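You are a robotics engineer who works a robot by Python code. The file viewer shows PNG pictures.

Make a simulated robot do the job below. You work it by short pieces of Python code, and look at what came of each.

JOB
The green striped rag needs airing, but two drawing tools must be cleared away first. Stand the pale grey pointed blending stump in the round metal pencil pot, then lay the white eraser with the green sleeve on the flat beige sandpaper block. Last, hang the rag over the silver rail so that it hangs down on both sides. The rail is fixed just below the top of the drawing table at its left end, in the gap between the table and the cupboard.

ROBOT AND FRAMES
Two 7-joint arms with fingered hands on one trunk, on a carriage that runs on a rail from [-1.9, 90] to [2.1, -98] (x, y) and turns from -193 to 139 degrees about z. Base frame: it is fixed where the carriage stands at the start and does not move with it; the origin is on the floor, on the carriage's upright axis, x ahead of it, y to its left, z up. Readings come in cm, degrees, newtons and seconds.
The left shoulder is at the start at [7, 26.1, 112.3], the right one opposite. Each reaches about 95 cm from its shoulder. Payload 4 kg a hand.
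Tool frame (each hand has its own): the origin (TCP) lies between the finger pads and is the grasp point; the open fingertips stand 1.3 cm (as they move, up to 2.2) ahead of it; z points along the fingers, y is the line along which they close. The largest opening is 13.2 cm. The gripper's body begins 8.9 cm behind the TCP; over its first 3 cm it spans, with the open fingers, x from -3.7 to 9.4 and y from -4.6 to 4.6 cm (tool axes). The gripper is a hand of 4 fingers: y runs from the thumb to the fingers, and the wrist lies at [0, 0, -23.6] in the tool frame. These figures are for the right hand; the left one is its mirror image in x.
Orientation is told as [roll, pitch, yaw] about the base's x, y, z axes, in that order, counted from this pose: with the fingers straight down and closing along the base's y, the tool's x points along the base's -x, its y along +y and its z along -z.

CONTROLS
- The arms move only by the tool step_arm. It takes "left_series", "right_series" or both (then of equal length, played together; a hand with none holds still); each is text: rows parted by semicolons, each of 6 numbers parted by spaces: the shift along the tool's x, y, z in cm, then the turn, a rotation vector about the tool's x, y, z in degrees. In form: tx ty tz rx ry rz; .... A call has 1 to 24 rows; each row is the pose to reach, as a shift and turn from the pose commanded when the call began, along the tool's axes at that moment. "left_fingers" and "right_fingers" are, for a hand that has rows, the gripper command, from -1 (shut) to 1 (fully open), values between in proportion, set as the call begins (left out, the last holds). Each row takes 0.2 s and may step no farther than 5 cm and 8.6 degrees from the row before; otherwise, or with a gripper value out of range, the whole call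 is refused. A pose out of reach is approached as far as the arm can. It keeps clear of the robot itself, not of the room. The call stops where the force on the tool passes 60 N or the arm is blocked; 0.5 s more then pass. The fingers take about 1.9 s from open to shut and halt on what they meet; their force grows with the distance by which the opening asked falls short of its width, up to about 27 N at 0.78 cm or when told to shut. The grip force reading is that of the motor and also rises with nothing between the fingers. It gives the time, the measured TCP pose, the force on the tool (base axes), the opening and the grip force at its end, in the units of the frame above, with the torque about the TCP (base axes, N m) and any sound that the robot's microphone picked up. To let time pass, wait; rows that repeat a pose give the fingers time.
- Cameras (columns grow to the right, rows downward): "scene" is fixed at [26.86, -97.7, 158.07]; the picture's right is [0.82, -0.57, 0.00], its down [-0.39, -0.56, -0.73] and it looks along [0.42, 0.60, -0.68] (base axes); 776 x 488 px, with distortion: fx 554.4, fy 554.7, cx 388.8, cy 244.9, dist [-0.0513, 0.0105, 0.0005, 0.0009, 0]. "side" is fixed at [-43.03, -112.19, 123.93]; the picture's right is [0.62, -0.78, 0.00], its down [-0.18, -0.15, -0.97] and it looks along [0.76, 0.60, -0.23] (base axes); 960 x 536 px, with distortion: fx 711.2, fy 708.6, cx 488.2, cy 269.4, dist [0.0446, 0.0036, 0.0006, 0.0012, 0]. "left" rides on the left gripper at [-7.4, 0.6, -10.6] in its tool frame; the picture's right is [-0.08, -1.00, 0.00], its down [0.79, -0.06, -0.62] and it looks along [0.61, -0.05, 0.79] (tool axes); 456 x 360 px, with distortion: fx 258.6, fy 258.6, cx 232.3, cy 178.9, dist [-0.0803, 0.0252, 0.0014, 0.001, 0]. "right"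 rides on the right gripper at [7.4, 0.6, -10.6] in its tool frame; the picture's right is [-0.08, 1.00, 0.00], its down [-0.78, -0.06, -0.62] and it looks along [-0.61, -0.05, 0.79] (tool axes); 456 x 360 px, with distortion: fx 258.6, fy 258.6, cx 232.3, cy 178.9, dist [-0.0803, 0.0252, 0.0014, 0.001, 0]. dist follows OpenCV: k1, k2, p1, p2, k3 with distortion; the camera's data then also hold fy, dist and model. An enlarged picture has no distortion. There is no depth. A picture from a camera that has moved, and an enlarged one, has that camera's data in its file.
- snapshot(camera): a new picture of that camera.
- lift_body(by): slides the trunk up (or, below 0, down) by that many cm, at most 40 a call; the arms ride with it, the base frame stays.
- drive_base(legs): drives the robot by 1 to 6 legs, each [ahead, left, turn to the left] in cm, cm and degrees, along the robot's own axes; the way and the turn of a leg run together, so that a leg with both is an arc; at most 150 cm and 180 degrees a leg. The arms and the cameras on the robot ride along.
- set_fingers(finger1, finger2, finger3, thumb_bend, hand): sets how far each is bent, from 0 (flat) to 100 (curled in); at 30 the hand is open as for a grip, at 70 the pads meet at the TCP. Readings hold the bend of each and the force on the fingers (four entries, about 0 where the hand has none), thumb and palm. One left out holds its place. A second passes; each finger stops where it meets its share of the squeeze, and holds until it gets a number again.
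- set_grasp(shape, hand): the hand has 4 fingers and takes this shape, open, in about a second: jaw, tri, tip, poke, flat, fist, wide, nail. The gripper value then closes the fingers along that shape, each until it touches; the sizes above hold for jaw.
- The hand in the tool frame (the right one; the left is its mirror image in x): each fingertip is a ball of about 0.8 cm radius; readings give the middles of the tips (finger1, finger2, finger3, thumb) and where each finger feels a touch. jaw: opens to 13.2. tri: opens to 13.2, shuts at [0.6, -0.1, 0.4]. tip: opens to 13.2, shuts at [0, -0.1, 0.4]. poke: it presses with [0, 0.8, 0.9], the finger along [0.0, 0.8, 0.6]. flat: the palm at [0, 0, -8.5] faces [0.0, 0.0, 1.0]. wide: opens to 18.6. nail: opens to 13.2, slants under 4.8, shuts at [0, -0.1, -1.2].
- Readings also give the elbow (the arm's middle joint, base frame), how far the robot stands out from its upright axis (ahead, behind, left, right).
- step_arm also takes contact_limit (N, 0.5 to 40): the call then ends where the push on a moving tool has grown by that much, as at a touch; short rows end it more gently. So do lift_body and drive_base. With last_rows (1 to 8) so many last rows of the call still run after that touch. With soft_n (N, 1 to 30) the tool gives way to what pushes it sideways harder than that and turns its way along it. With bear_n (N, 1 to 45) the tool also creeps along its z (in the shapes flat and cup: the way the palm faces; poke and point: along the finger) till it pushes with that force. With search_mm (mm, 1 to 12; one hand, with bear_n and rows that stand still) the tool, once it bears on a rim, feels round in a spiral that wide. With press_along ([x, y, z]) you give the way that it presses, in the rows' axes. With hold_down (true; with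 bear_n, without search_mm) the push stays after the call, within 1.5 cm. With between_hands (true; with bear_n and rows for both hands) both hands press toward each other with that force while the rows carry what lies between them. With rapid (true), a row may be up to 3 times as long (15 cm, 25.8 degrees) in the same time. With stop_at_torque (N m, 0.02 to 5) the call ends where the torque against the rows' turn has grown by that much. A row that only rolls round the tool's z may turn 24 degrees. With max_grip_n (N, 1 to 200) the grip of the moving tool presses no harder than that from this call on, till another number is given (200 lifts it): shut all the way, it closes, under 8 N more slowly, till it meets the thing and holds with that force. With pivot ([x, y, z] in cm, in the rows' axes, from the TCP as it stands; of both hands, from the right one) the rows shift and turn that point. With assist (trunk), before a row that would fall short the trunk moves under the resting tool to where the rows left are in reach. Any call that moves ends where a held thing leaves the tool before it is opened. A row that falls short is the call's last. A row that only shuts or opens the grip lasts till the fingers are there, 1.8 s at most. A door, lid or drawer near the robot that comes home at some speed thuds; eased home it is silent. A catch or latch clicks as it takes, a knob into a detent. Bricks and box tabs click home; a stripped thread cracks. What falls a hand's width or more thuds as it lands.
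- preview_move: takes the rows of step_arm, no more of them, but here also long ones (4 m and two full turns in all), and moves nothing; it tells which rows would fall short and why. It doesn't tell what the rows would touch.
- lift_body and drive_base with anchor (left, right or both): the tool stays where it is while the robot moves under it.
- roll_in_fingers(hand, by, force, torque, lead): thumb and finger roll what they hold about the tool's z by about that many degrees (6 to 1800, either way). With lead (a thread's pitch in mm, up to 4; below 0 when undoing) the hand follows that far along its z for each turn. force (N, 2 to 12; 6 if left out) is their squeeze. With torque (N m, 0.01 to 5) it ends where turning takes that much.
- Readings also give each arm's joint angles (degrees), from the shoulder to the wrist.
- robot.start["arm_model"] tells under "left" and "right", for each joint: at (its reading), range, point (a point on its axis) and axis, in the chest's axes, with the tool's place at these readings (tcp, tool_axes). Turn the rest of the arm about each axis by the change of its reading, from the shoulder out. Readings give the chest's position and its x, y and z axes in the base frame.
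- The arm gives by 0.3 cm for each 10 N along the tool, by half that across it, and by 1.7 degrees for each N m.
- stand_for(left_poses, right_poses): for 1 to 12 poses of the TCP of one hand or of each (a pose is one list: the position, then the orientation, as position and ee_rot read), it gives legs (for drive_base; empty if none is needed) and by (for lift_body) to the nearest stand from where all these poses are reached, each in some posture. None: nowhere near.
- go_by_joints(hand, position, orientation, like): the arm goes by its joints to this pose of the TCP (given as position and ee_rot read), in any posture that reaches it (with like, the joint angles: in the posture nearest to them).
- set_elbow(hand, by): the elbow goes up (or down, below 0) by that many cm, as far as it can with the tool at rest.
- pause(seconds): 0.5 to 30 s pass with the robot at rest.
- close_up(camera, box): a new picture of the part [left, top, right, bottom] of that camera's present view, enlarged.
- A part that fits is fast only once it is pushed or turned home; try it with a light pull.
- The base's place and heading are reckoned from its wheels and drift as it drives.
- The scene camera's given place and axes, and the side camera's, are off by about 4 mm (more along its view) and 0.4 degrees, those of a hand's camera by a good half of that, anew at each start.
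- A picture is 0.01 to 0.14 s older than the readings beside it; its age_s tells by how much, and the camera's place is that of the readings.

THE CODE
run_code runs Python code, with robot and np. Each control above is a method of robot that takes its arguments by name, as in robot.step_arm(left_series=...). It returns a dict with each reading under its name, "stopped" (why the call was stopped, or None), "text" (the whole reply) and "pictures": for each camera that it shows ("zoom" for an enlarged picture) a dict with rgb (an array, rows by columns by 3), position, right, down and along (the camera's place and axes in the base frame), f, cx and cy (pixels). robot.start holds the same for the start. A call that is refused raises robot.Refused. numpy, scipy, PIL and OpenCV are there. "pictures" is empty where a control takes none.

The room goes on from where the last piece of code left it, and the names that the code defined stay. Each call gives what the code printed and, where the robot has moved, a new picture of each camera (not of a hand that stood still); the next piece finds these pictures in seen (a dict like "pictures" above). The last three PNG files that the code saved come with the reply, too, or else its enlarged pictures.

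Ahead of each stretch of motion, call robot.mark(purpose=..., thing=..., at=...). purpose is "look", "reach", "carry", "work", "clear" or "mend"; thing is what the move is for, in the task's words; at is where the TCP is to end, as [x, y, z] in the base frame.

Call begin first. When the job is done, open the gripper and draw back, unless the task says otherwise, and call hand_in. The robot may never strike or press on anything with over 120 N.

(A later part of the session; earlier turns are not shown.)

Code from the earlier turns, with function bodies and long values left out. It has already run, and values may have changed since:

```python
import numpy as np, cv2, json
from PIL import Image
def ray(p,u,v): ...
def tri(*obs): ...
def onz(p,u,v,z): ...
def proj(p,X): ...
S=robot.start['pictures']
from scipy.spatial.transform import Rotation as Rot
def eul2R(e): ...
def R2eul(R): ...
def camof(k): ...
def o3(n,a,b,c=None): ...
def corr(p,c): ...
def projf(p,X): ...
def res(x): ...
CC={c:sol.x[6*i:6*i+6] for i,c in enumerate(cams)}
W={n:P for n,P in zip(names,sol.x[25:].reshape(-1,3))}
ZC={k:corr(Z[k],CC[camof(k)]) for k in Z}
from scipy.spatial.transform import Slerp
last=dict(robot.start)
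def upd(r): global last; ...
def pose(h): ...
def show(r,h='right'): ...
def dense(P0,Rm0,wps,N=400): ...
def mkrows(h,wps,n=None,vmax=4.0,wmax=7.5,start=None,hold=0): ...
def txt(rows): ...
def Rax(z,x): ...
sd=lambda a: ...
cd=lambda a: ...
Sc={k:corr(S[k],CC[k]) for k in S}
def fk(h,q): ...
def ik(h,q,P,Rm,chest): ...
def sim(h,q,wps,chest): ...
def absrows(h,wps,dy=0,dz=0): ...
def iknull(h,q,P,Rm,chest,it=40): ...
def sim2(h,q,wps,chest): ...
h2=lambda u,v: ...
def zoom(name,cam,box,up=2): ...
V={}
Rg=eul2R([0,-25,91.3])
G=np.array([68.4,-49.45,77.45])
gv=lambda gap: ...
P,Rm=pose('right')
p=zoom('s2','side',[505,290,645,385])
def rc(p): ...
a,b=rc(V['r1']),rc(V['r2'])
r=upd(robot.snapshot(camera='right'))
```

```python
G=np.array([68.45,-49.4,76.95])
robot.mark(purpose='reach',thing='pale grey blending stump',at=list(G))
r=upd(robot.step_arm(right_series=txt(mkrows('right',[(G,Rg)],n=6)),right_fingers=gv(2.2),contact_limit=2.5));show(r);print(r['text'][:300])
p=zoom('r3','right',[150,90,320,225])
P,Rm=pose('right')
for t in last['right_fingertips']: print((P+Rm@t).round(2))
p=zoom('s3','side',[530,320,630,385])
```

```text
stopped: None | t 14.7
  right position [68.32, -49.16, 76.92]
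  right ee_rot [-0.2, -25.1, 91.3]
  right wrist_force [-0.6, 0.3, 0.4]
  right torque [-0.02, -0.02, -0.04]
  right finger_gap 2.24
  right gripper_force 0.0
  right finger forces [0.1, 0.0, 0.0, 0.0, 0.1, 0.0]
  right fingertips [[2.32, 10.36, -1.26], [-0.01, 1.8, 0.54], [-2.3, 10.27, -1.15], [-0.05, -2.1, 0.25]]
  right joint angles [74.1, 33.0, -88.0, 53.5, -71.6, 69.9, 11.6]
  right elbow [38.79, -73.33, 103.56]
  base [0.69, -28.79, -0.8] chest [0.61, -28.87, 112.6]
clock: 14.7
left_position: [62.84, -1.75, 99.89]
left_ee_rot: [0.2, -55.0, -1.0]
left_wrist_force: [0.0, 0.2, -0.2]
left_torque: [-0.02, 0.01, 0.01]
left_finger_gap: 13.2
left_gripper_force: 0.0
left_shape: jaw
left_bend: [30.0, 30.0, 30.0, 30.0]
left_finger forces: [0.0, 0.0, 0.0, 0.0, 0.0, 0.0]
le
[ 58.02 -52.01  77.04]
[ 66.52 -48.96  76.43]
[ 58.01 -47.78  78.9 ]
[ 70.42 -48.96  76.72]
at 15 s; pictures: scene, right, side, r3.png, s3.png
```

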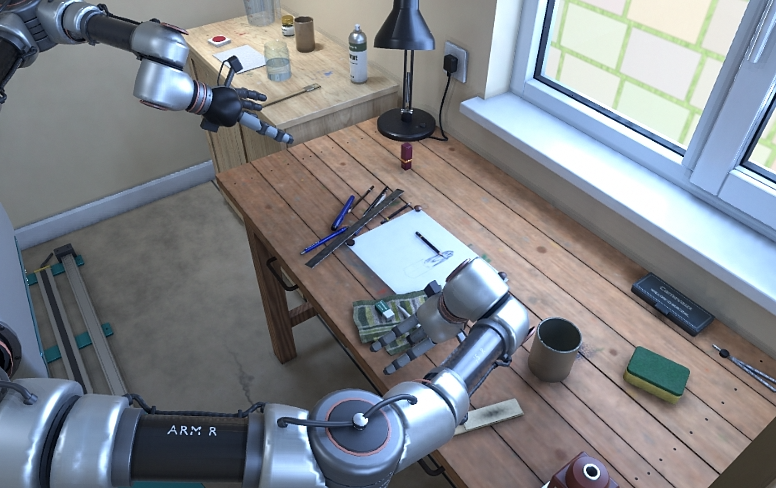

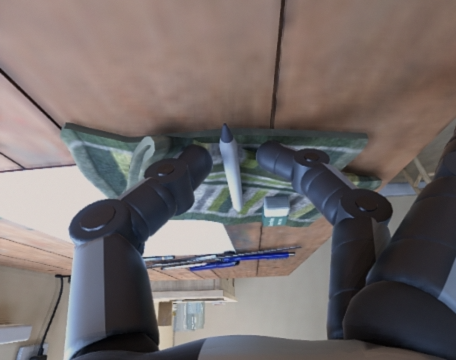

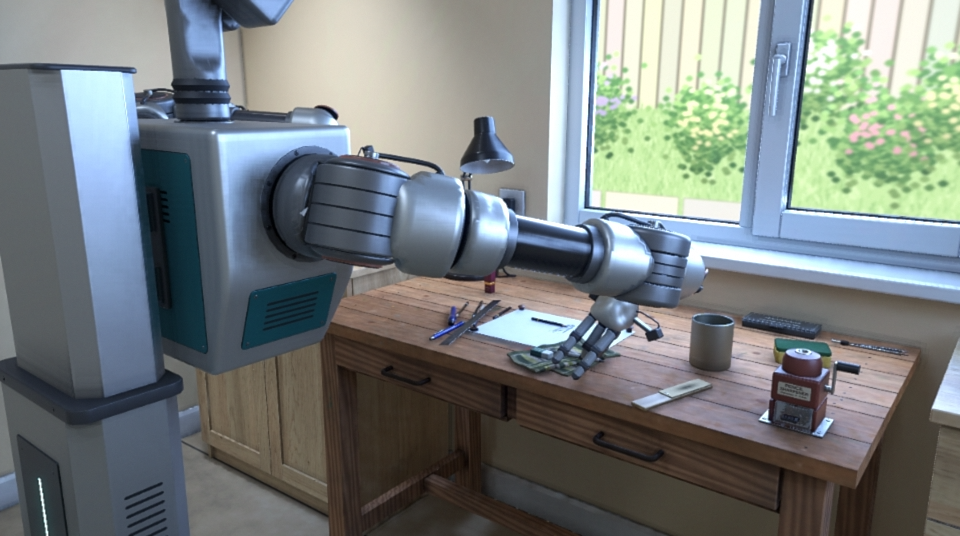

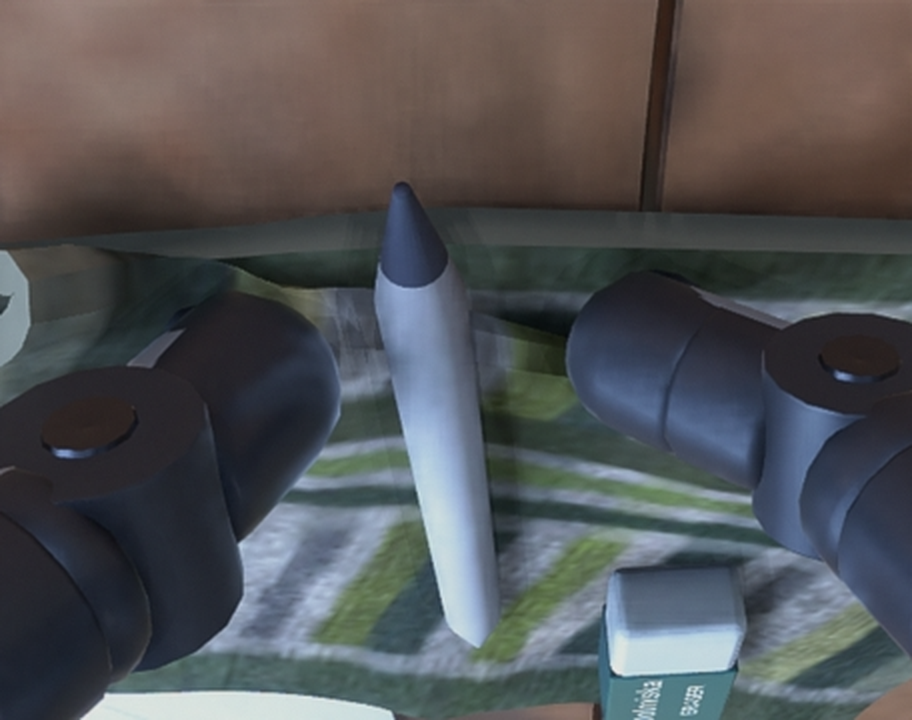

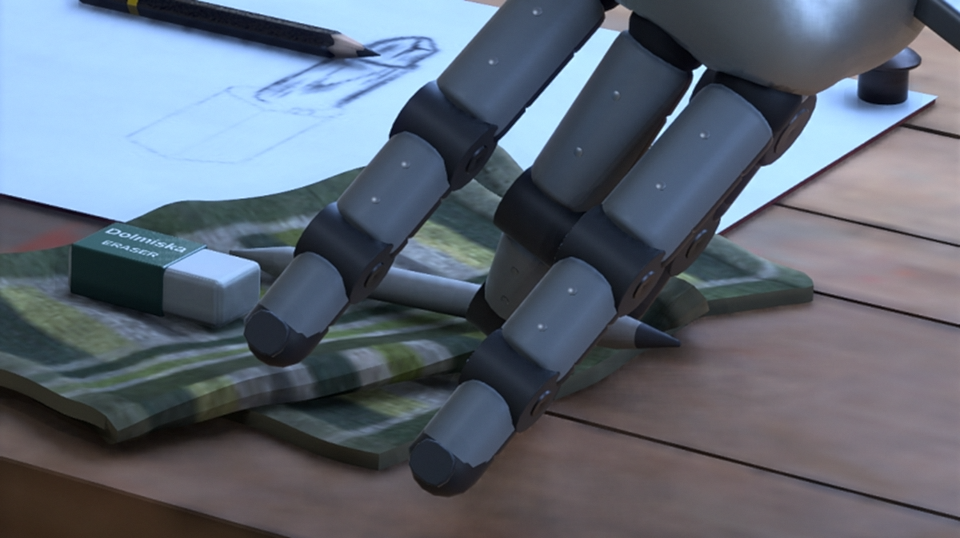

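```python
print(tri((rc(V['r3']),402,182),(V['s3'],680,343)),tri((rc(V['r3']),481,647),(V['s3'],229,252)))
P,Rm=pose('right')
G2=np.array([68.5,-49.3,76.72])
r=upd(robot.step_arm(right_series=txt(mkrows('right',[(G2,Rm)],n=2,hold=4)),right_fingers=-1,max_grip_n=7));show(r)
p=zoom('r4','right',[150,90,320,225])
```

```text
(array([ 68.85, -51.46,  76.35]), [0.09, 0.09]) (array([ 68.46, -39.44,  75.99]), [0.0, 0.0])
stopped: None | t 16.3
  right position [68.72, -49.39, 76.81]
  right ee_rot [-0.3, -25.0, 91.3]
  right wrist_force [0.7, 0.7, 3.5]
  right torque [0.01, -0.13, -0.05]
  right finger_gap 0.13
  right gripper_force 6.3
  right finger forces [0.0, 7.7, 0.0, 0.0, 7.7, 0.0]
  right fingertips [[2.39, 9.49, -0.6], [-0.05, 0.78, 0.52], [-2.33, 9.51, -0.62], [-0.02, -1.3, 0.37]]
  right joint angles [74.1, 32.6, -87.9, 52.6, -71.5, 69.8, 11.2]
  right elbow [38.79, -72.98, 103.44]
  base [0.69, -28.79, -0.8] chest [0.59, -28.86, 112.6]
at 16 s; pictures: scene, right, side, r4.png
```

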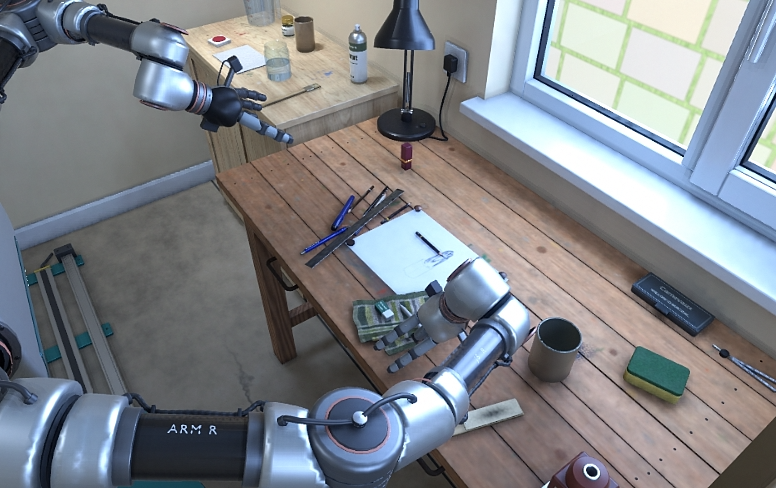

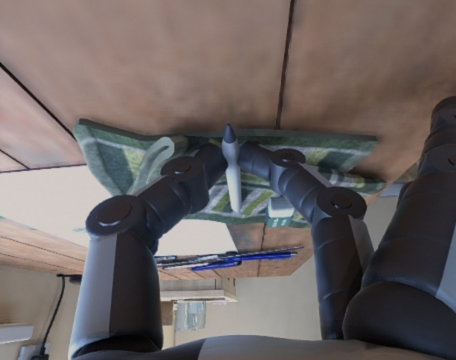

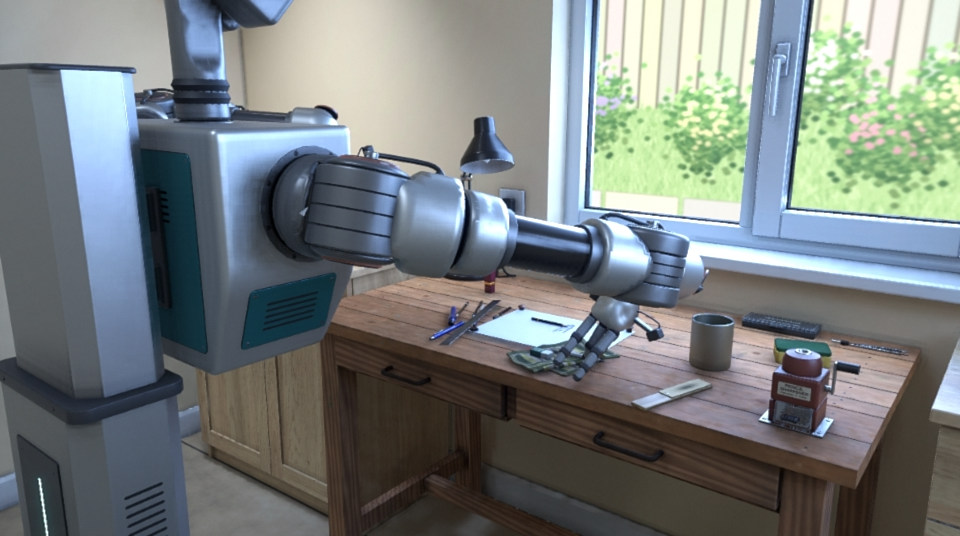

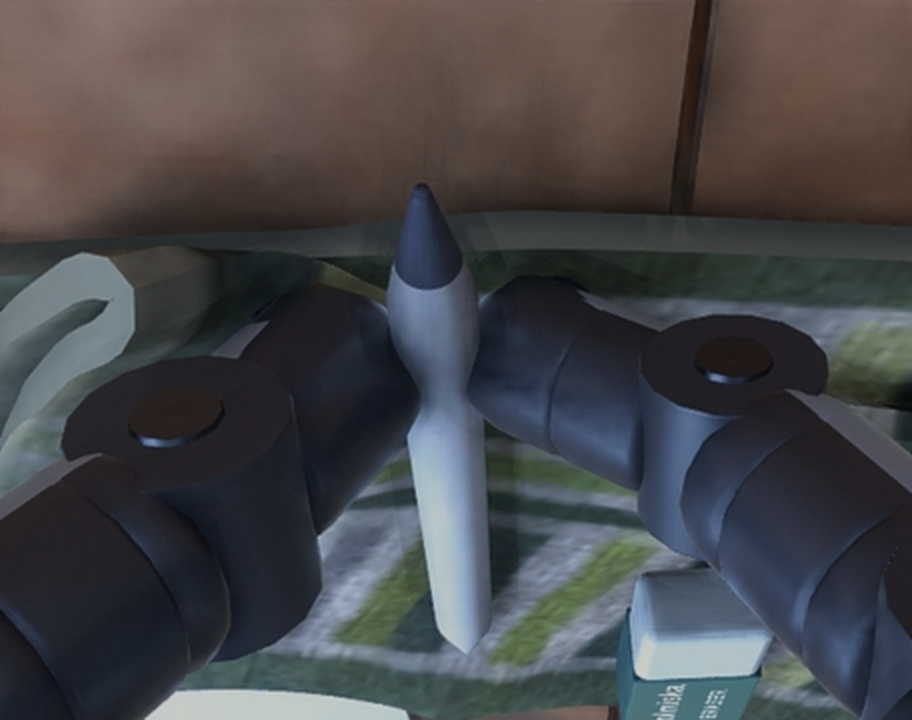

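```python
robot.mark(purpose='carry',thing='pale grey blending stump to the pencil pot',at=[69.5,-50.5,85])
P,Rm=pose('right')
r=upd(robot.step_arm(right_series=txt(mkrows('right',[(P+[0,0,2.5],Rm),([69.5,-50.5,85],Rm)],n=6))));show(r)
p=zoom('r5','right',[150,90,320,225])
p=zoom('s5','side',[505,270,665,380])
```

```text
stopped: None | t 17.9
  right position [69.29, -50.35, 84.91]
  right ee_rot [-0.2, -25.0, 91.3]
  right wrist_force [-0.1, 0.8, 0.4]
  right torque [0.0, -0.01, -0.01]
  right finger_gap 0.12
  right gripper_force 6.7
  right finger forces [0.0, 8.1, 0.1, 0.0, 8.0, 0.0]
  right fingertips [[2.29, 8.17, 0.31], [-0.05, 0.78, 0.52], [-2.27, 8.05, 0.28], [-0.02, -1.3, 0.37]]
  right joint angles [80.7, 34.5, -86.6, 54.5, -70.8, 76.8, 14.0]
  right elbow [39.32, -74.16, 107.38]
  base [0.69, -28.79, -0.8] chest [0.62, -28.87, 112.6]
at 18 s; pictures: scene, right, side, r5.png, s5.png
```

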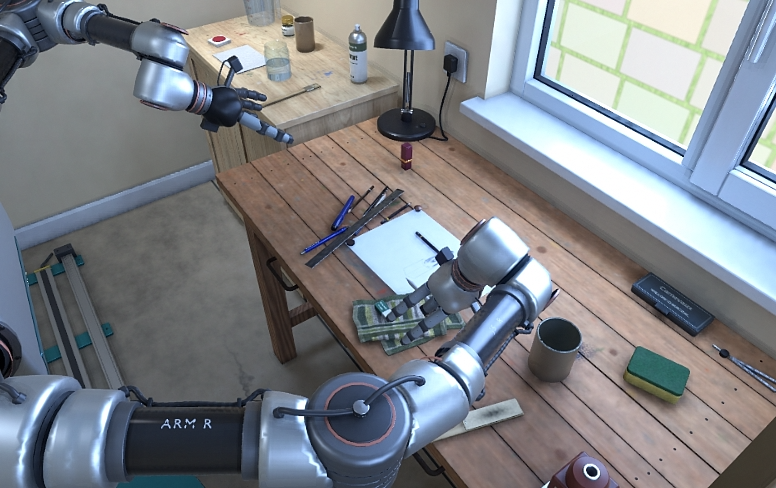

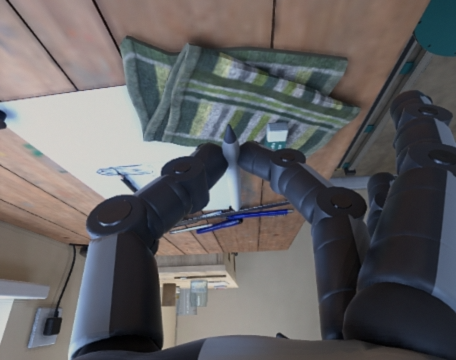

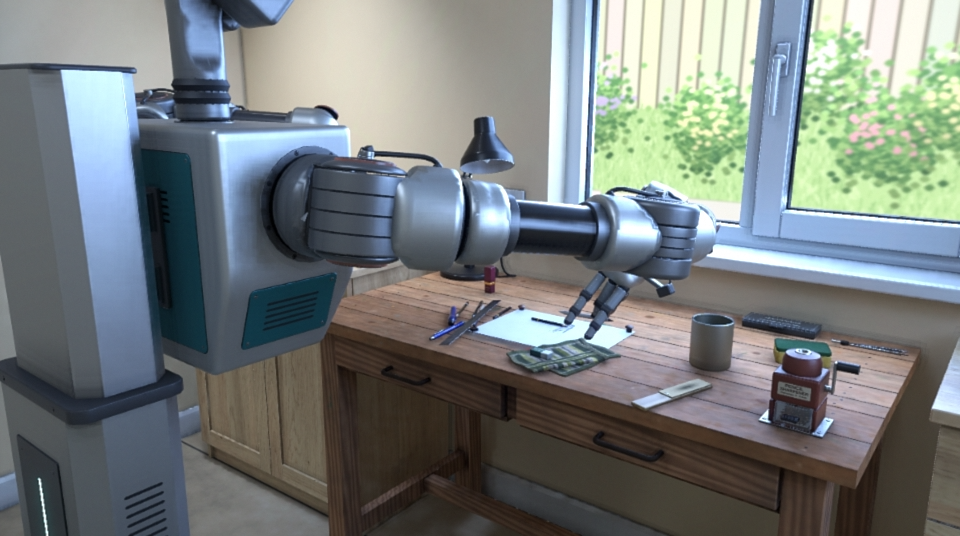

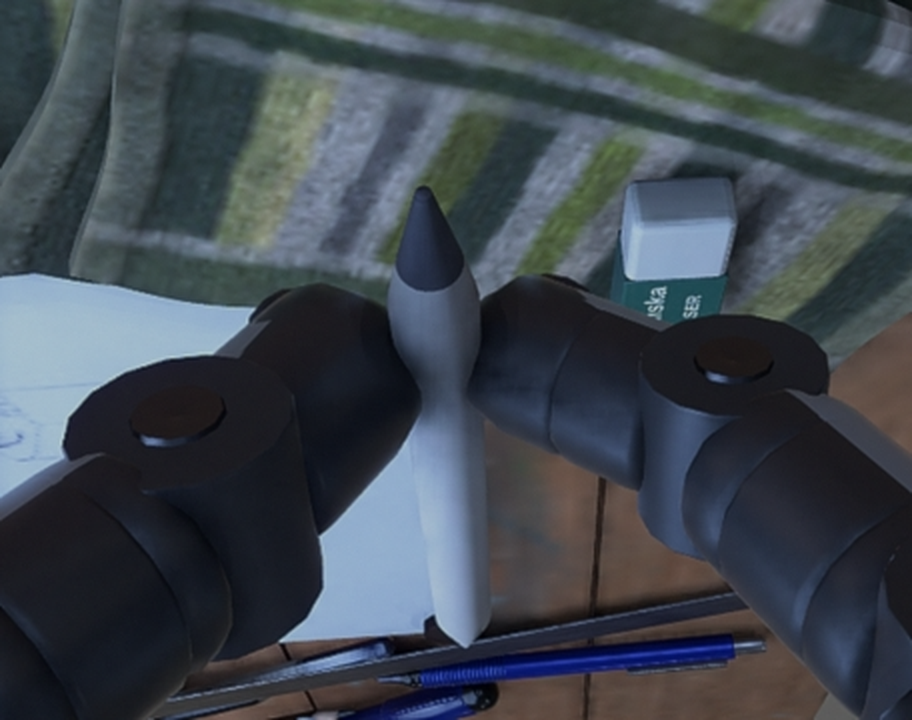

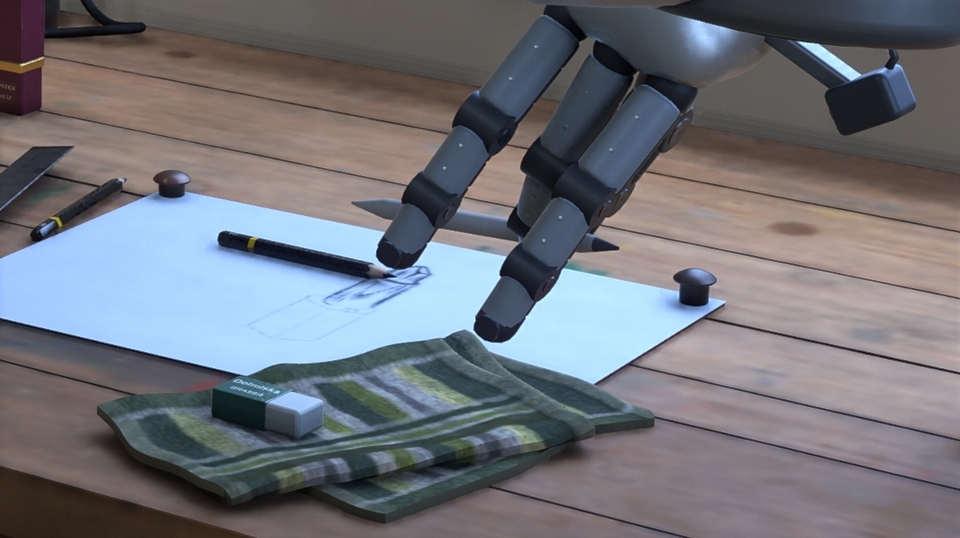

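```python
P,Rm=pose('right')
td=tri((rc(V['r5']),423,186),(V['s5'],619,248));tl=tri((rc(V['r5']),467,646),(V['s5'],351,202));print(td,tl)
sd_t=Rm.T@(td[0]-P);sl_t=Rm.T@(tl[0]-P);print(sd_t,sl_t,np.linalg.norm(sd_t-sl_t))
a=ZC['pot_scene'];print('rim',[onz(a,u,v,84.0) for u,v in[(439,97),(584,127),(444,98),(578,127)]])
az=-10;tilt=51
Rp=Rax([sd(tilt)*cd(az),sd(tilt)*sd(az),-cd(tilt)],[cd(az),sd(az),0])
ax=Rp@(sd_t-sl_t);print('stump axis',ax/np.linalg.norm(ax))
potc=np.array([83.45,-65.85,83.8])
Pa=np.array([potc[0]+0.3,potc[1],86.3])-Rp@sl_t;print(Pa)
Rmid=Slerp([0,1],Rot.from_matrix([Rm,Rp]))(0.55).as_matrix()
rows=mkrows('right',[([76,-57.5,94.5],Rmid),(Pa,Rp)])
pv=robot.preview_move(right_series=txt(rows))['text'];print(len(rows),pv)
if 'every row' in pv:
    robot.mark(purpose='carry',thing='pale grey blending stump to the pencil pot',at=list(Pa))
    r=upd(robot.step_arm(right_series=txt(rows)));show(r)
    p=zoom('r6','right',[120,10,340,200])
    p=zoom('s6','side',[640,240,800,380])
```

```text
(array([ 69.53, -52.6 ,  84.43]), [0.04, 0.04]) (array([ 69.55, -40.57,  84.03]), [0.04, 0.04])
[ 2.24645923 -0.19069845 -0.51725723] [-8.48415861 -0.46461313  4.92885253] 12.036664820455876
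rim [array([ 80.7 , -63.19,  84.  ]), array([ 85.55, -68.83,  84.  ]), array([ 80.87, -63.39,  84.  ]), array([ 85.29, -68.66,  84.  ])]
stump axis [ 0.202275   -0.05877429  0.9775635 ]
[ 85.15521464 -66.56955779  95.99525701]
16 every row is in reach
right fingertips at the last pose, as now bent (base frame): [[85.5, -74.9, 97.5], [85.6, -67.5, 95.6], [82.7, -74.4, 94.0], [85.8, -65.4, 95.7]]
stopped: None | t 21.6
  right position [85.23, -66.7, 95.76]
  right ee_rot [0.3, 50.8, 170.4]
  right wrist_force [-0.3, 0.1, 0.6]
  right torque [-0.01, -0.02, 0.0]
  right finger_gap 0.02
  right gripper_force 7.2
  right finger forces [0.0, 0.1, 0.0, 0.0, 0.0, 0.0]
  right fingertips [[2.26, 7.84, 0.33], [-0.03, 0.2, 0.41], [-2.28, 7.62, 0.32], [0.03, -1.02, 0.27]]
  right joint angles [97.0, 40.4, -100.8, 62.3, -115.7, 45.5, -45.1]
  right elbow [37.29, -77.24, 115.47]
  base [0.69, -28.79, -0.8] chest [0.63, -28.88, 112.65]
at 22 s; pictures: scene, right, side, r6.png, s6.png
```

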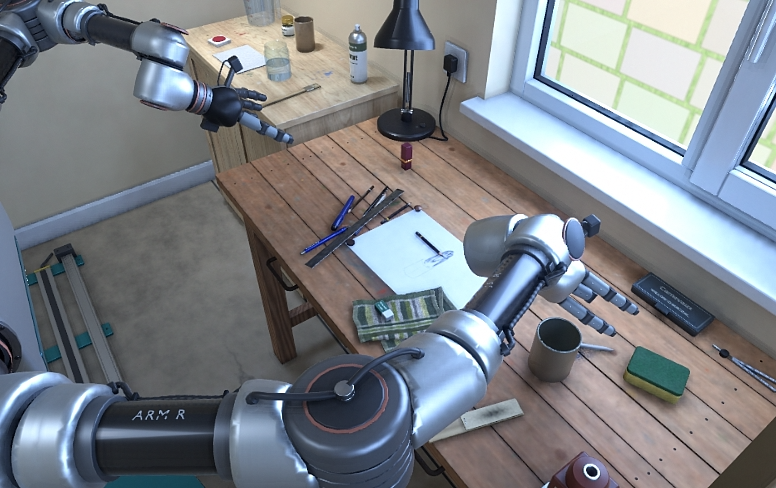

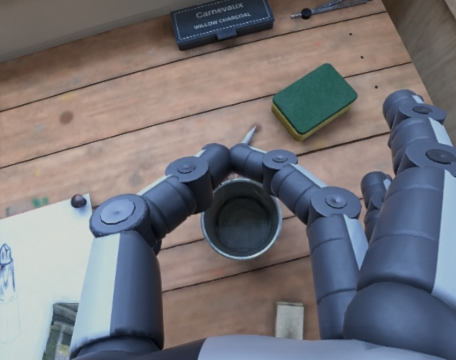

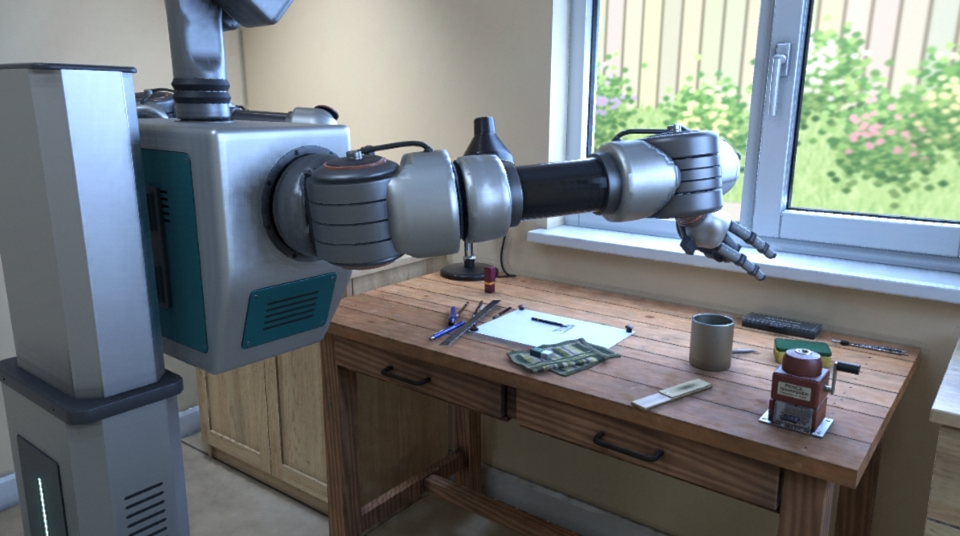

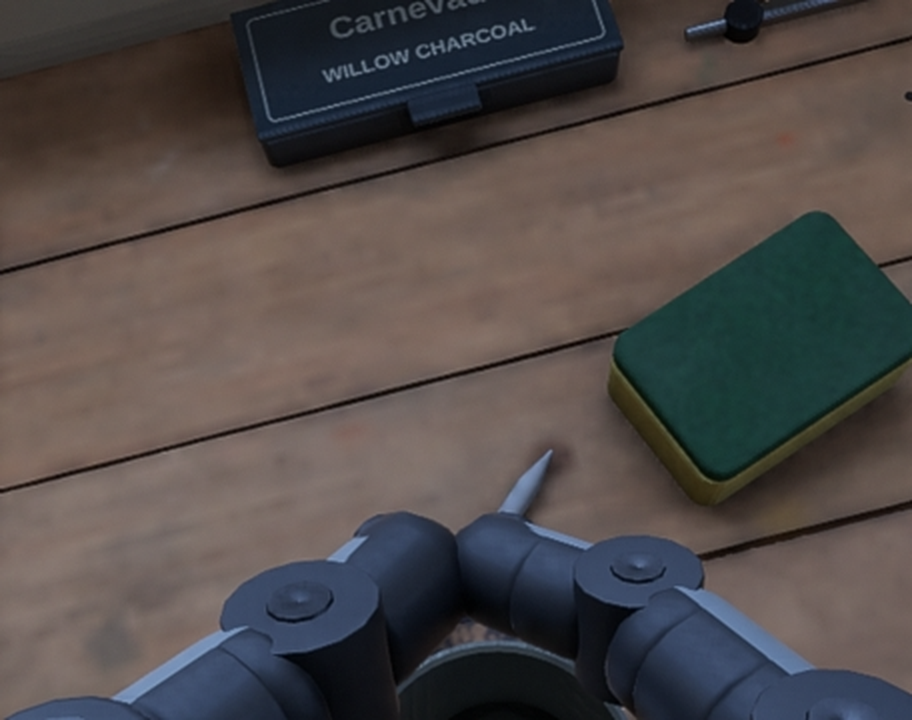

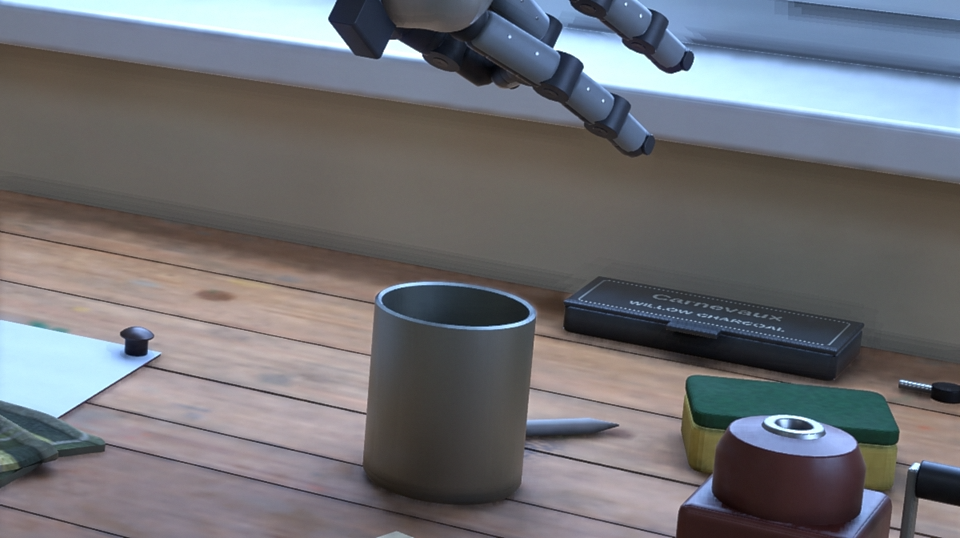

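```python
print(r['text'])
p=zoom('c7','scene',[510,295,670,395])
p=zoom('r7','right',[190,105,300,265])
```

```text
clock: 21.6
left_position: [62.85, -1.75, 99.89]
left_ee_rot: [0.2, -55.0, -1.0]
left_wrist_force: [0.2, 0.1, -0.5]
left_torque: [-0.01, -0.04, 0.02]
left_finger_gap: 13.2
left_gripper_force: 0.1
left_shape: jaw
left_bend: [30.0, 30.0, 30.0, 30.0]
left_finger forces: [0.0, 0.1, 0.1, 0.0, 0.1, 0.0]
left_fingertips: [[-2.34, 7.43, 0.46], [-0.02, 7.41, 0.5], [2.33, 7.45, 0.5], [-0.11, -7.61, 0.45]]
left_joint angles: [112.2, 59.9, -106.2, 121.9, -131.2, 63.9, -15.8]
left_elbow: [28.66, 27.49, 119.59]
right_position: [85.23, -66.7, 95.76]
right_ee_rot: [0.3, 50.8, 170.4]
right_wrist_force: [-0.3, 0.1, 0.6]
right_torque: [-0.01, -0.02, 0.0]
right_finger_gap: 0.02
right_gripper_force: 7.2
right_shape: tip
right_bend: [26.0, 72.0, 27.0, 69.0]
right_finger forces: [0.0, 0.1, 0.0, 0.0, 0.0, 0.0]
right_fingertips: [[2.26, 7.84, 0.33], [-0.03, 0.2, 0.41], [-2.28, 7.62, 0.32], [0.03, -1.02, 0.27]]
right_joint angles: [97.0, 40.4, -100.8, 62.3, -115.7, 45.5, -45.1]
right_elbow: [37.29, -77.24, 115.47]
right joints allow a turn about the tool's z of: [230.0, -130.0]
trunk travel left (down, up): [-60.2, 33.8]
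robot x, y, heading: [0.69, -28.79, -0.8]
stands out: [87.1, 21.9, 140.2, 90.4]
chest position: [0.63, -28.88, 112.65]
chest axes: [[0.9999, -0.0125, 0.0], [0.0125, 0.9999, 0.0], [0.0, 0.0, 1.0]]
heard: thud
at 22 s; pictures: c7.png, r7.png
```

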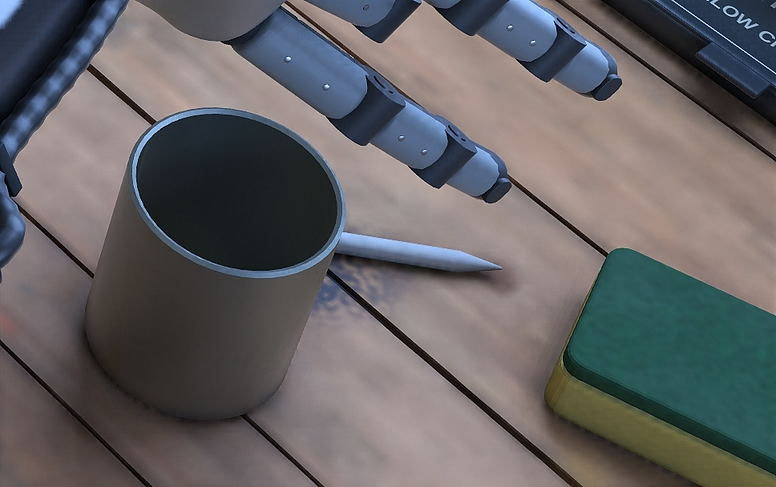

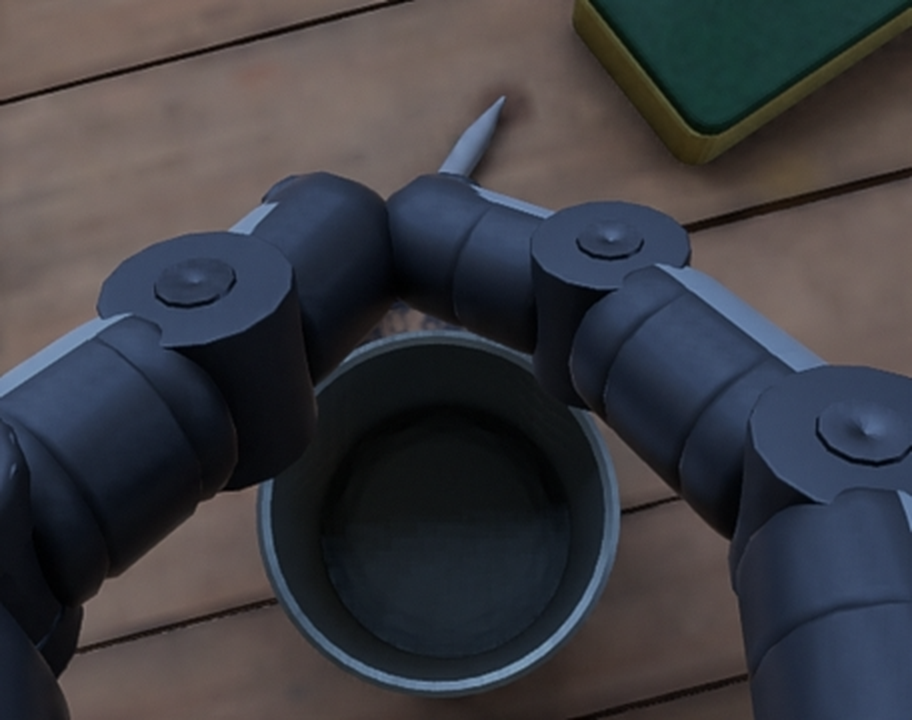

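```python
a,b,c=V['c7'],V['s6'],rc(V['r7'])
print('light tip',tri((a,502,268),(b,619,426),(c,504,96)),onz(a,502,268,75.6),onz(c,504,96,75.5))
print('axis',onz(a,339,243,75.6),onz(b,528,428,75.6),onz(c,455,175,75.5))
print('pot',tri((a,238,192),(b,456,304),(c,439,513)),onz(a,238,192,84),onz(c,439,513,83.9), onz(c,258,513,83.9),onz(c,620,513,83.9),onz(c,439,331,83.9),onz(c,439,696,83.9))
print('sponge corners',onz(a,615,248,78.2),onz(a,563,365,78.2),onz(a,545,405,75.2),onz(c,700,163,75.2),onz(c,575,25,75.2))
r6=rc(V['r6']);print('sponge top',[onz(r6,u,v,78.2) for u,v in[(612,340),(712,485),(820,208)]],'case',onz(r6,270,165,75.2),onz(r6,615,80,75.2))
print('sill',tri((Sc['scene'],461,104),(Sc['side'],528,233)))
```

```text
light tip (array([ 95.57, -70.59,  75.29]), [0.11, 0.09, 0.18]) [ 95.18 -70.67  75.6 ] [ 95.63 -70.69  75.5 ]
axis [ 90.9  -66.37  75.6 ] [ 91.4 -67.2  75.6] [ 93.51 -68.67  75.5 ]
pot (array([ 83.18, -66.  ,  84.03]), [0.07, 0.07, 0.06]) [ 83.12 -66.04  84.  ] [ 83.24 -66.02  83.9 ] [ 84.08 -62.3   83.9 ] [ 82.41 -69.68  83.9 ] [ 87.04 -66.9   83.9 ] [ 79.68 -65.2   83.9 ]
sponge corners [ 97.28 -73.28  78.2 ] [ 91.41 -75.56  78.2 ] [ 91.85 -75.49  75.2 ] [ 92.24 -75.9   75.2 ] [ 97.52 -73.43  75.2 ]
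sponge top [array([ 97.95, -73.34,  78.2 ]), array([ 91.91, -75.22,  78.2 ]), array([101.15, -81.79,  78.2 ])] case [110.85 -62.46  75.2 ] [111.04 -77.14  75.2 ]
sill (array([113.92,  -1.98,  88.54]), [0.03, 0.03])
at 22 s; pictures: none, as the robot has not moved
```

```python
for j4 in(2,10,20,30,40,50):
    _,_,pts,_=fk('right',[80,30,-90,j4,0,0,0]);print(j4,np.linalg.norm(pts[5]-pts[1]).round(1),end='; ')
print()
print('wall behind',onz(S['left'],300,281,0),onz(S['left'],130,276,0))
dS=np.array([-0.71,0.70,0]);dS/=np.linalg.norm(dS);tipL=np.array([95.45,-70.62,75.5])
Gs=tipL+3.6*dS;Rn=eul2R([0,0,135.4]);print(Gs,Rn.round(2))
def Rtilt(tilt,az): return Rax([sd(tilt)*cd(az),sd(tilt)*sd(az),-cd(tilt)],[cd(az)*cd(tilt),sd(az)*cd(tilt),sd(tilt)])
print(robot.stand_for(right_poses=[[*Gs,0,0,135.4],[*(Gs+[0,0,12]),0,0,135.4],[86,-66,85.5,*R2eul(Rtilt(65,-10))]])['text'])
def simb(h,q,wps,base,cz,quiet=False):
    Rb=Rot.from_euler('z',base[2],degrees=True).as_matrix();c=np.array([base[0],base[1],cz]);out=[]
    for p,e in wps:
        Rm=eul2R(e) if np.ndim(e)==1 else e
        q,ep,er=iknull(h,q,Rb.T@(np.array(p,float)-c),Rb.T@Rm,np.zeros(3))
        if not quiet: print('  ',np.round(p),q.round(0),'err %.1f %.1f'%(ep,er),'elbow',(Rb@fk(h,q)[2][3]+c).round(0))
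    return q
for by,th,cz in[(-55,45,105),(-60,50,105),(-62,55,112),(-65,55,105)]:
    print(by,th,cz)
    simb('right',np.array(last['right_joint angles']),[(Gs+[0,0,12],Rn),(Gs,Rn),([86,-66,96],Rtilt(65,-15)),([86,-66,85.5],Rtilt(65,-15))],[1.3,by,th],cz)
```

```text
2 70.7; 10 70.9; 20 70.6; 30 69.8; 40 68.5; 50 66.7; 
wall behind [-145.14  -83.4     0.  ] [-149.52   68.24    0.  ]
[ 92.88642627 -68.09253294  75.5       ] [[ 0.71 -0.7   0.  ]
 [-0.7  -0.71  0.  ]
 [ 0.    0.   -1.  ]]
legs: [[0.89, -26.67, 0.0], [0.0, 0.0, 60.0]]
by: 0.0
-55 45 105
   [ 93. -68.  88.] [100.  63. -96.  27. -91.  95. -36.] err 0.0 0.0 elbow [ 61. -77. 108.]
   [ 93. -68.  76.] [ 82.  63. -88.  28. -87.  84. -36.] err 0.0 0.0 elbow [ 61. -77. 102.]
   [ 86 -66  96] [  74.   88.  -62.  114. -150.   91.  -12.] err 0.0 0.0 elbow [ 54. -92. 105.]
   [ 86. -66.  86.] [  66.   87.  -71.  113. -158.   85.    2.] err 0.0 0.0 elbow [ 54. -91. 104.]
-60 50 105
   [ 93. -68.  88.] [101.  68. -96.  34. -91.  96. -30.] err 0.0 0.0 elbow [ 62. -80. 108.]
   [ 93. -68.  76.] [ 81.  68. -87.  34. -87.  84. -30.] err 0.0 0.0 elbow [ 62. -80. 102.]
   [ 86 -66  96] [  62.   90.  -51.  115. -151.   95.   -9.] err 0.0 0.0 elbow [ 56. -93. 105.]
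   [ 86. -66.  86.] [  62.   88.  -68.  114. -158.   89.    4.] err 0.0 0.0 elbow [ 57. -92. 104.]
-62 55 112
   [ 93. -68.  88.] [ 87.  76. -87.  40. -90.  89. -27.] err 0.0 0.0 elbow [ 63. -82. 112.]
   [ 93. -68.  76.] [ 65.  72. -80.  33. -83.  77. -30.] err 0.0 0.0 elbow [ 63. -80. 106.]
   [ 86 -66  96] [ -14.  119.  -11.  114. -140.   76.   30.] err 0.0 0.0 elbow [ 58. -84. 128.]
   [ 86. -66.  86.] [ -40.  117.    1.  109. -149.   76.   44.] err 0.0 0.0 elbow [ 62. -79. 123.]
-65 55 105
   [ 93. -68.  88.] [101.  72. -95.  37. -93.  96. -26.] err 0.0 0.0 elbow [ 63. -82. 108.]
   [ 93. -68.  76.] [ 79.  72. -85.  37. -87.  84. -26.] err 0.0 0.0 elbow [ 63. -82. 103.]
   [ 86 -66  96] [  -9.  121.   -4.  112. -132.   78.   20.] err 0.0 0.0 elbow [ 56. -88. 123.]
   [ 86. -66.  86.] [ -30.  120.    1.  111. -141.   77.   36.] err 0.0 0.0 elbow [ 60. -83. 120.]
at 22 s; pictures: scene, side
```

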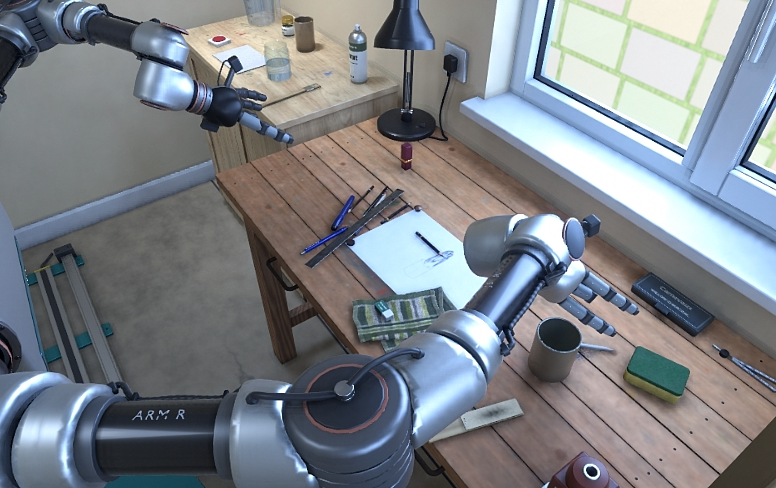

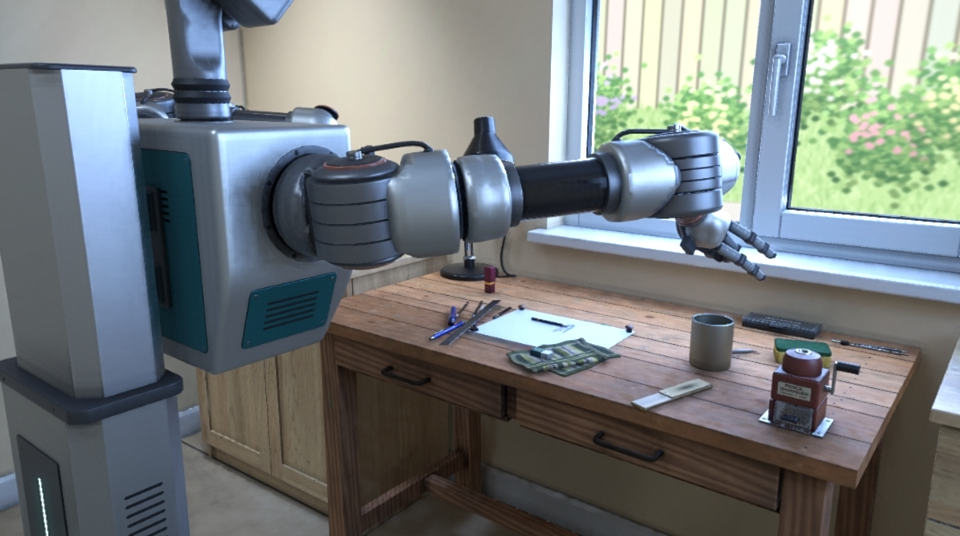

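```python
for by,th,cz in[(-55,45,105),(-58,45,103)]:
  for az in(10,30,45):
    print(by,th,cz,az)
    q=simb('right',np.array(last['right_joint angles']),[(Gs,Rn)],[1.3,by,th],cz,True)
    q=simb('right',q,[([85,-65,95],Rtilt(62,az)),([85,-65,85],Rtilt(62,az))],[1.3,by,th],cz)
  simb('right',q,[([65.1,-39.9,77],[0,0,90]),([67.7,-67.7,77],[0,0,163]),([69,-38,76],[0,0,-22]),([66,-38,110],[0,0,0])],[1.3,by,th],cz)
```

```text
-55 45 105 10
   [ 85 -65  95] [  48.  105.  -45.  114. -135.   54.  -21.] err 0.0 0.0 elbow [ 48. -97. 111.]
   [ 85 -65  85] [  59.   99.  -68.  115. -152.   52.   -9.] err 0.0 0.0 elbow [ 50. -96. 108.]
-55 45 105 30
   [ 85 -65  95] [  59.  110.  -63.  105. -107.   26.  -60.] err 0.0 0.0 elbow [  45. -100.  111.]
   [ 85 -65  85] [  78.  105.  -89.  105. -128.   22.  -47.] err 0.0 0.0 elbow [ 46. -99. 107.]
-55 45 105 45
   [ 85 -65  95] [  82.  109.  -87.   97.  -64.   25. -118.] err 0.0 0.0 elbow [  44. -100.  106.]
   [ 85 -65  85] [  99.  108. -116.   96.  -56.   14. -133.] err 0.0 0.0 elbow [  45. -100.  102.]
   [ 65. -40.  77.] [ 88.  58. -95. 114.  87. -84. -79.] err 0.0 0.0 elbow [ 62. -74. 104.]
   [ 68. -68.  77.] [   3.  113.  -29.  130.   90.  -56. -172.] err 0.5 3.6 elbow [ 51. -92. 119.]
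   [ 69 -38  76] [ -66.  135.   42.   84.  -72.   62. -172.] err 0.6 4.4 elbow [ 61. -67. 114.]
   [ 66 -38 110] [ -66.  133.   99.   80.  -82.  115. -172.] err 3.7 18.2 elbow [ 60. -68. 117.]
-58 45 103 10
   [ 85 -65  95] [  25.  105.  -22.  114. -133.   56.  -18.] err 0.0 0.0 elbow [ 50. -98. 112.]
   [ 85 -65  85] [  43.   97.  -49.  115. -149.   56.  -10.] err 0.0 0.0 elbow [ 51. -98. 106.]
-58 45 103 30
   [ 85 -65  95] [  56.  107.  -55.  106. -110.   32.  -56.] err 0.0 0.0 elbow [  46. -101.  109.]
   [ 85 -65  85] [  73.  103.  -81.  107. -130.   27.  -43.] err 0.0 0.0 elbow [  48. -101.  105.]
-58 45 103 45
   [ 85 -65  95] [  72.  106.  -75.   98.  -69.   25. -108.] err 0.0 0.0 elbow [  46. -102.  106.]
   [ 85 -65  85] [  82.  104. -100.   98.  -61.   12. -122.] err 0.0 0.0 elbow [  46. -102.  103.]
   [ 65. -40.  77.] [ 92.  54. -97. 110.  90. -85. -79.] err 0.0 0.0 elbow [ 62. -74. 104.]
   [ 68. -68.  77.] [  15.  101.  -27.  128.   90.  -75. -172.] err 0.3 2.0 elbow [ 52. -97. 109.]
   [ 69 -38  76] [  90.   48.  -96.   77.  -90.   84. -172.] err 0.4 2.5 elbow [ 62. -71. 103.]
   [ 66 -38 110] [ 113.   43.  -77.   76.  -84.  115. -172.] err 3.9 19.1 elbow [ 60. -69. 115.]
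at 22 s; pictures: none, as the robot has not moved
```

```python
robot.mark(purpose='mend',thing='pale grey blending stump, fallen behind the pencil pot',at=[92.9,-68.1,87])
r=upd(robot.set_grasp(shape='nail',hand='right'));show(r)
r=upd(robot.drive_base(legs=[[1.0,-29.2,0],[0,0,52.8]],anchor='right'));show(r)
p=zoom('r8','right',[170,95,320,275])
```

```text
stopped: None | t 22.5
  right position [85.22, -66.69, 95.79]
  right ee_rot [0.1, 50.7, 170.2]
  right wrist_force [0.7, 0.1, -0.2]
  right torque [0.0, -0.02, 0.03]
  right finger_gap 13.21
  right gripper_force 0.0
  right finger forces [0.0, 0.0, 0.1, 0.1, 0.1, 0.1]
  right fingertips [[2.24, 10.13, -1.22], [0.02, 6.95, 0.84], [-2.32, 10.26, -1.23], [0.03, -7.02, 0.57]]
  right joint angles [97.0, 40.4, -100.8, 62.4, -115.7, 45.5, -45.0]
  right elbow [37.31, -77.46, 115.53]
  base [0.69, -28.79, -0.8] chest [0.62, -28.88, 112.65]
stopped: None | t 36.4
  right position [85.25, -66.41, 95.84]
  right ee_rot [-0.1, 50.9, 170.4]
  right wrist_force [-0.6, -0.3, -0.5]
  right torque [0.01, -0.01, 0.0]
  right finger_gap 13.04
  right gripper_force 0.1
  right finger forces [0.0, 0.0, 0.0, 0.0, 0.1, 0.0]
  right fingertips [[2.35, 10.33, -1.22], [0.06, 7.42, 0.53], [-2.31, 10.23, -1.28], [0.01, -7.5, 0.29]]
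  right joint angles [115.1, 101.0, -105.8, 111.9, -139.5, 83.7, -18.2]
  right elbow [53.51, -93.85, 109.61]
  base [1.02, -57.98, 52.3] chest [1.32, -58.27, 112.39]
at 36 s; pictures: scene, right, left, side, r8.png
```

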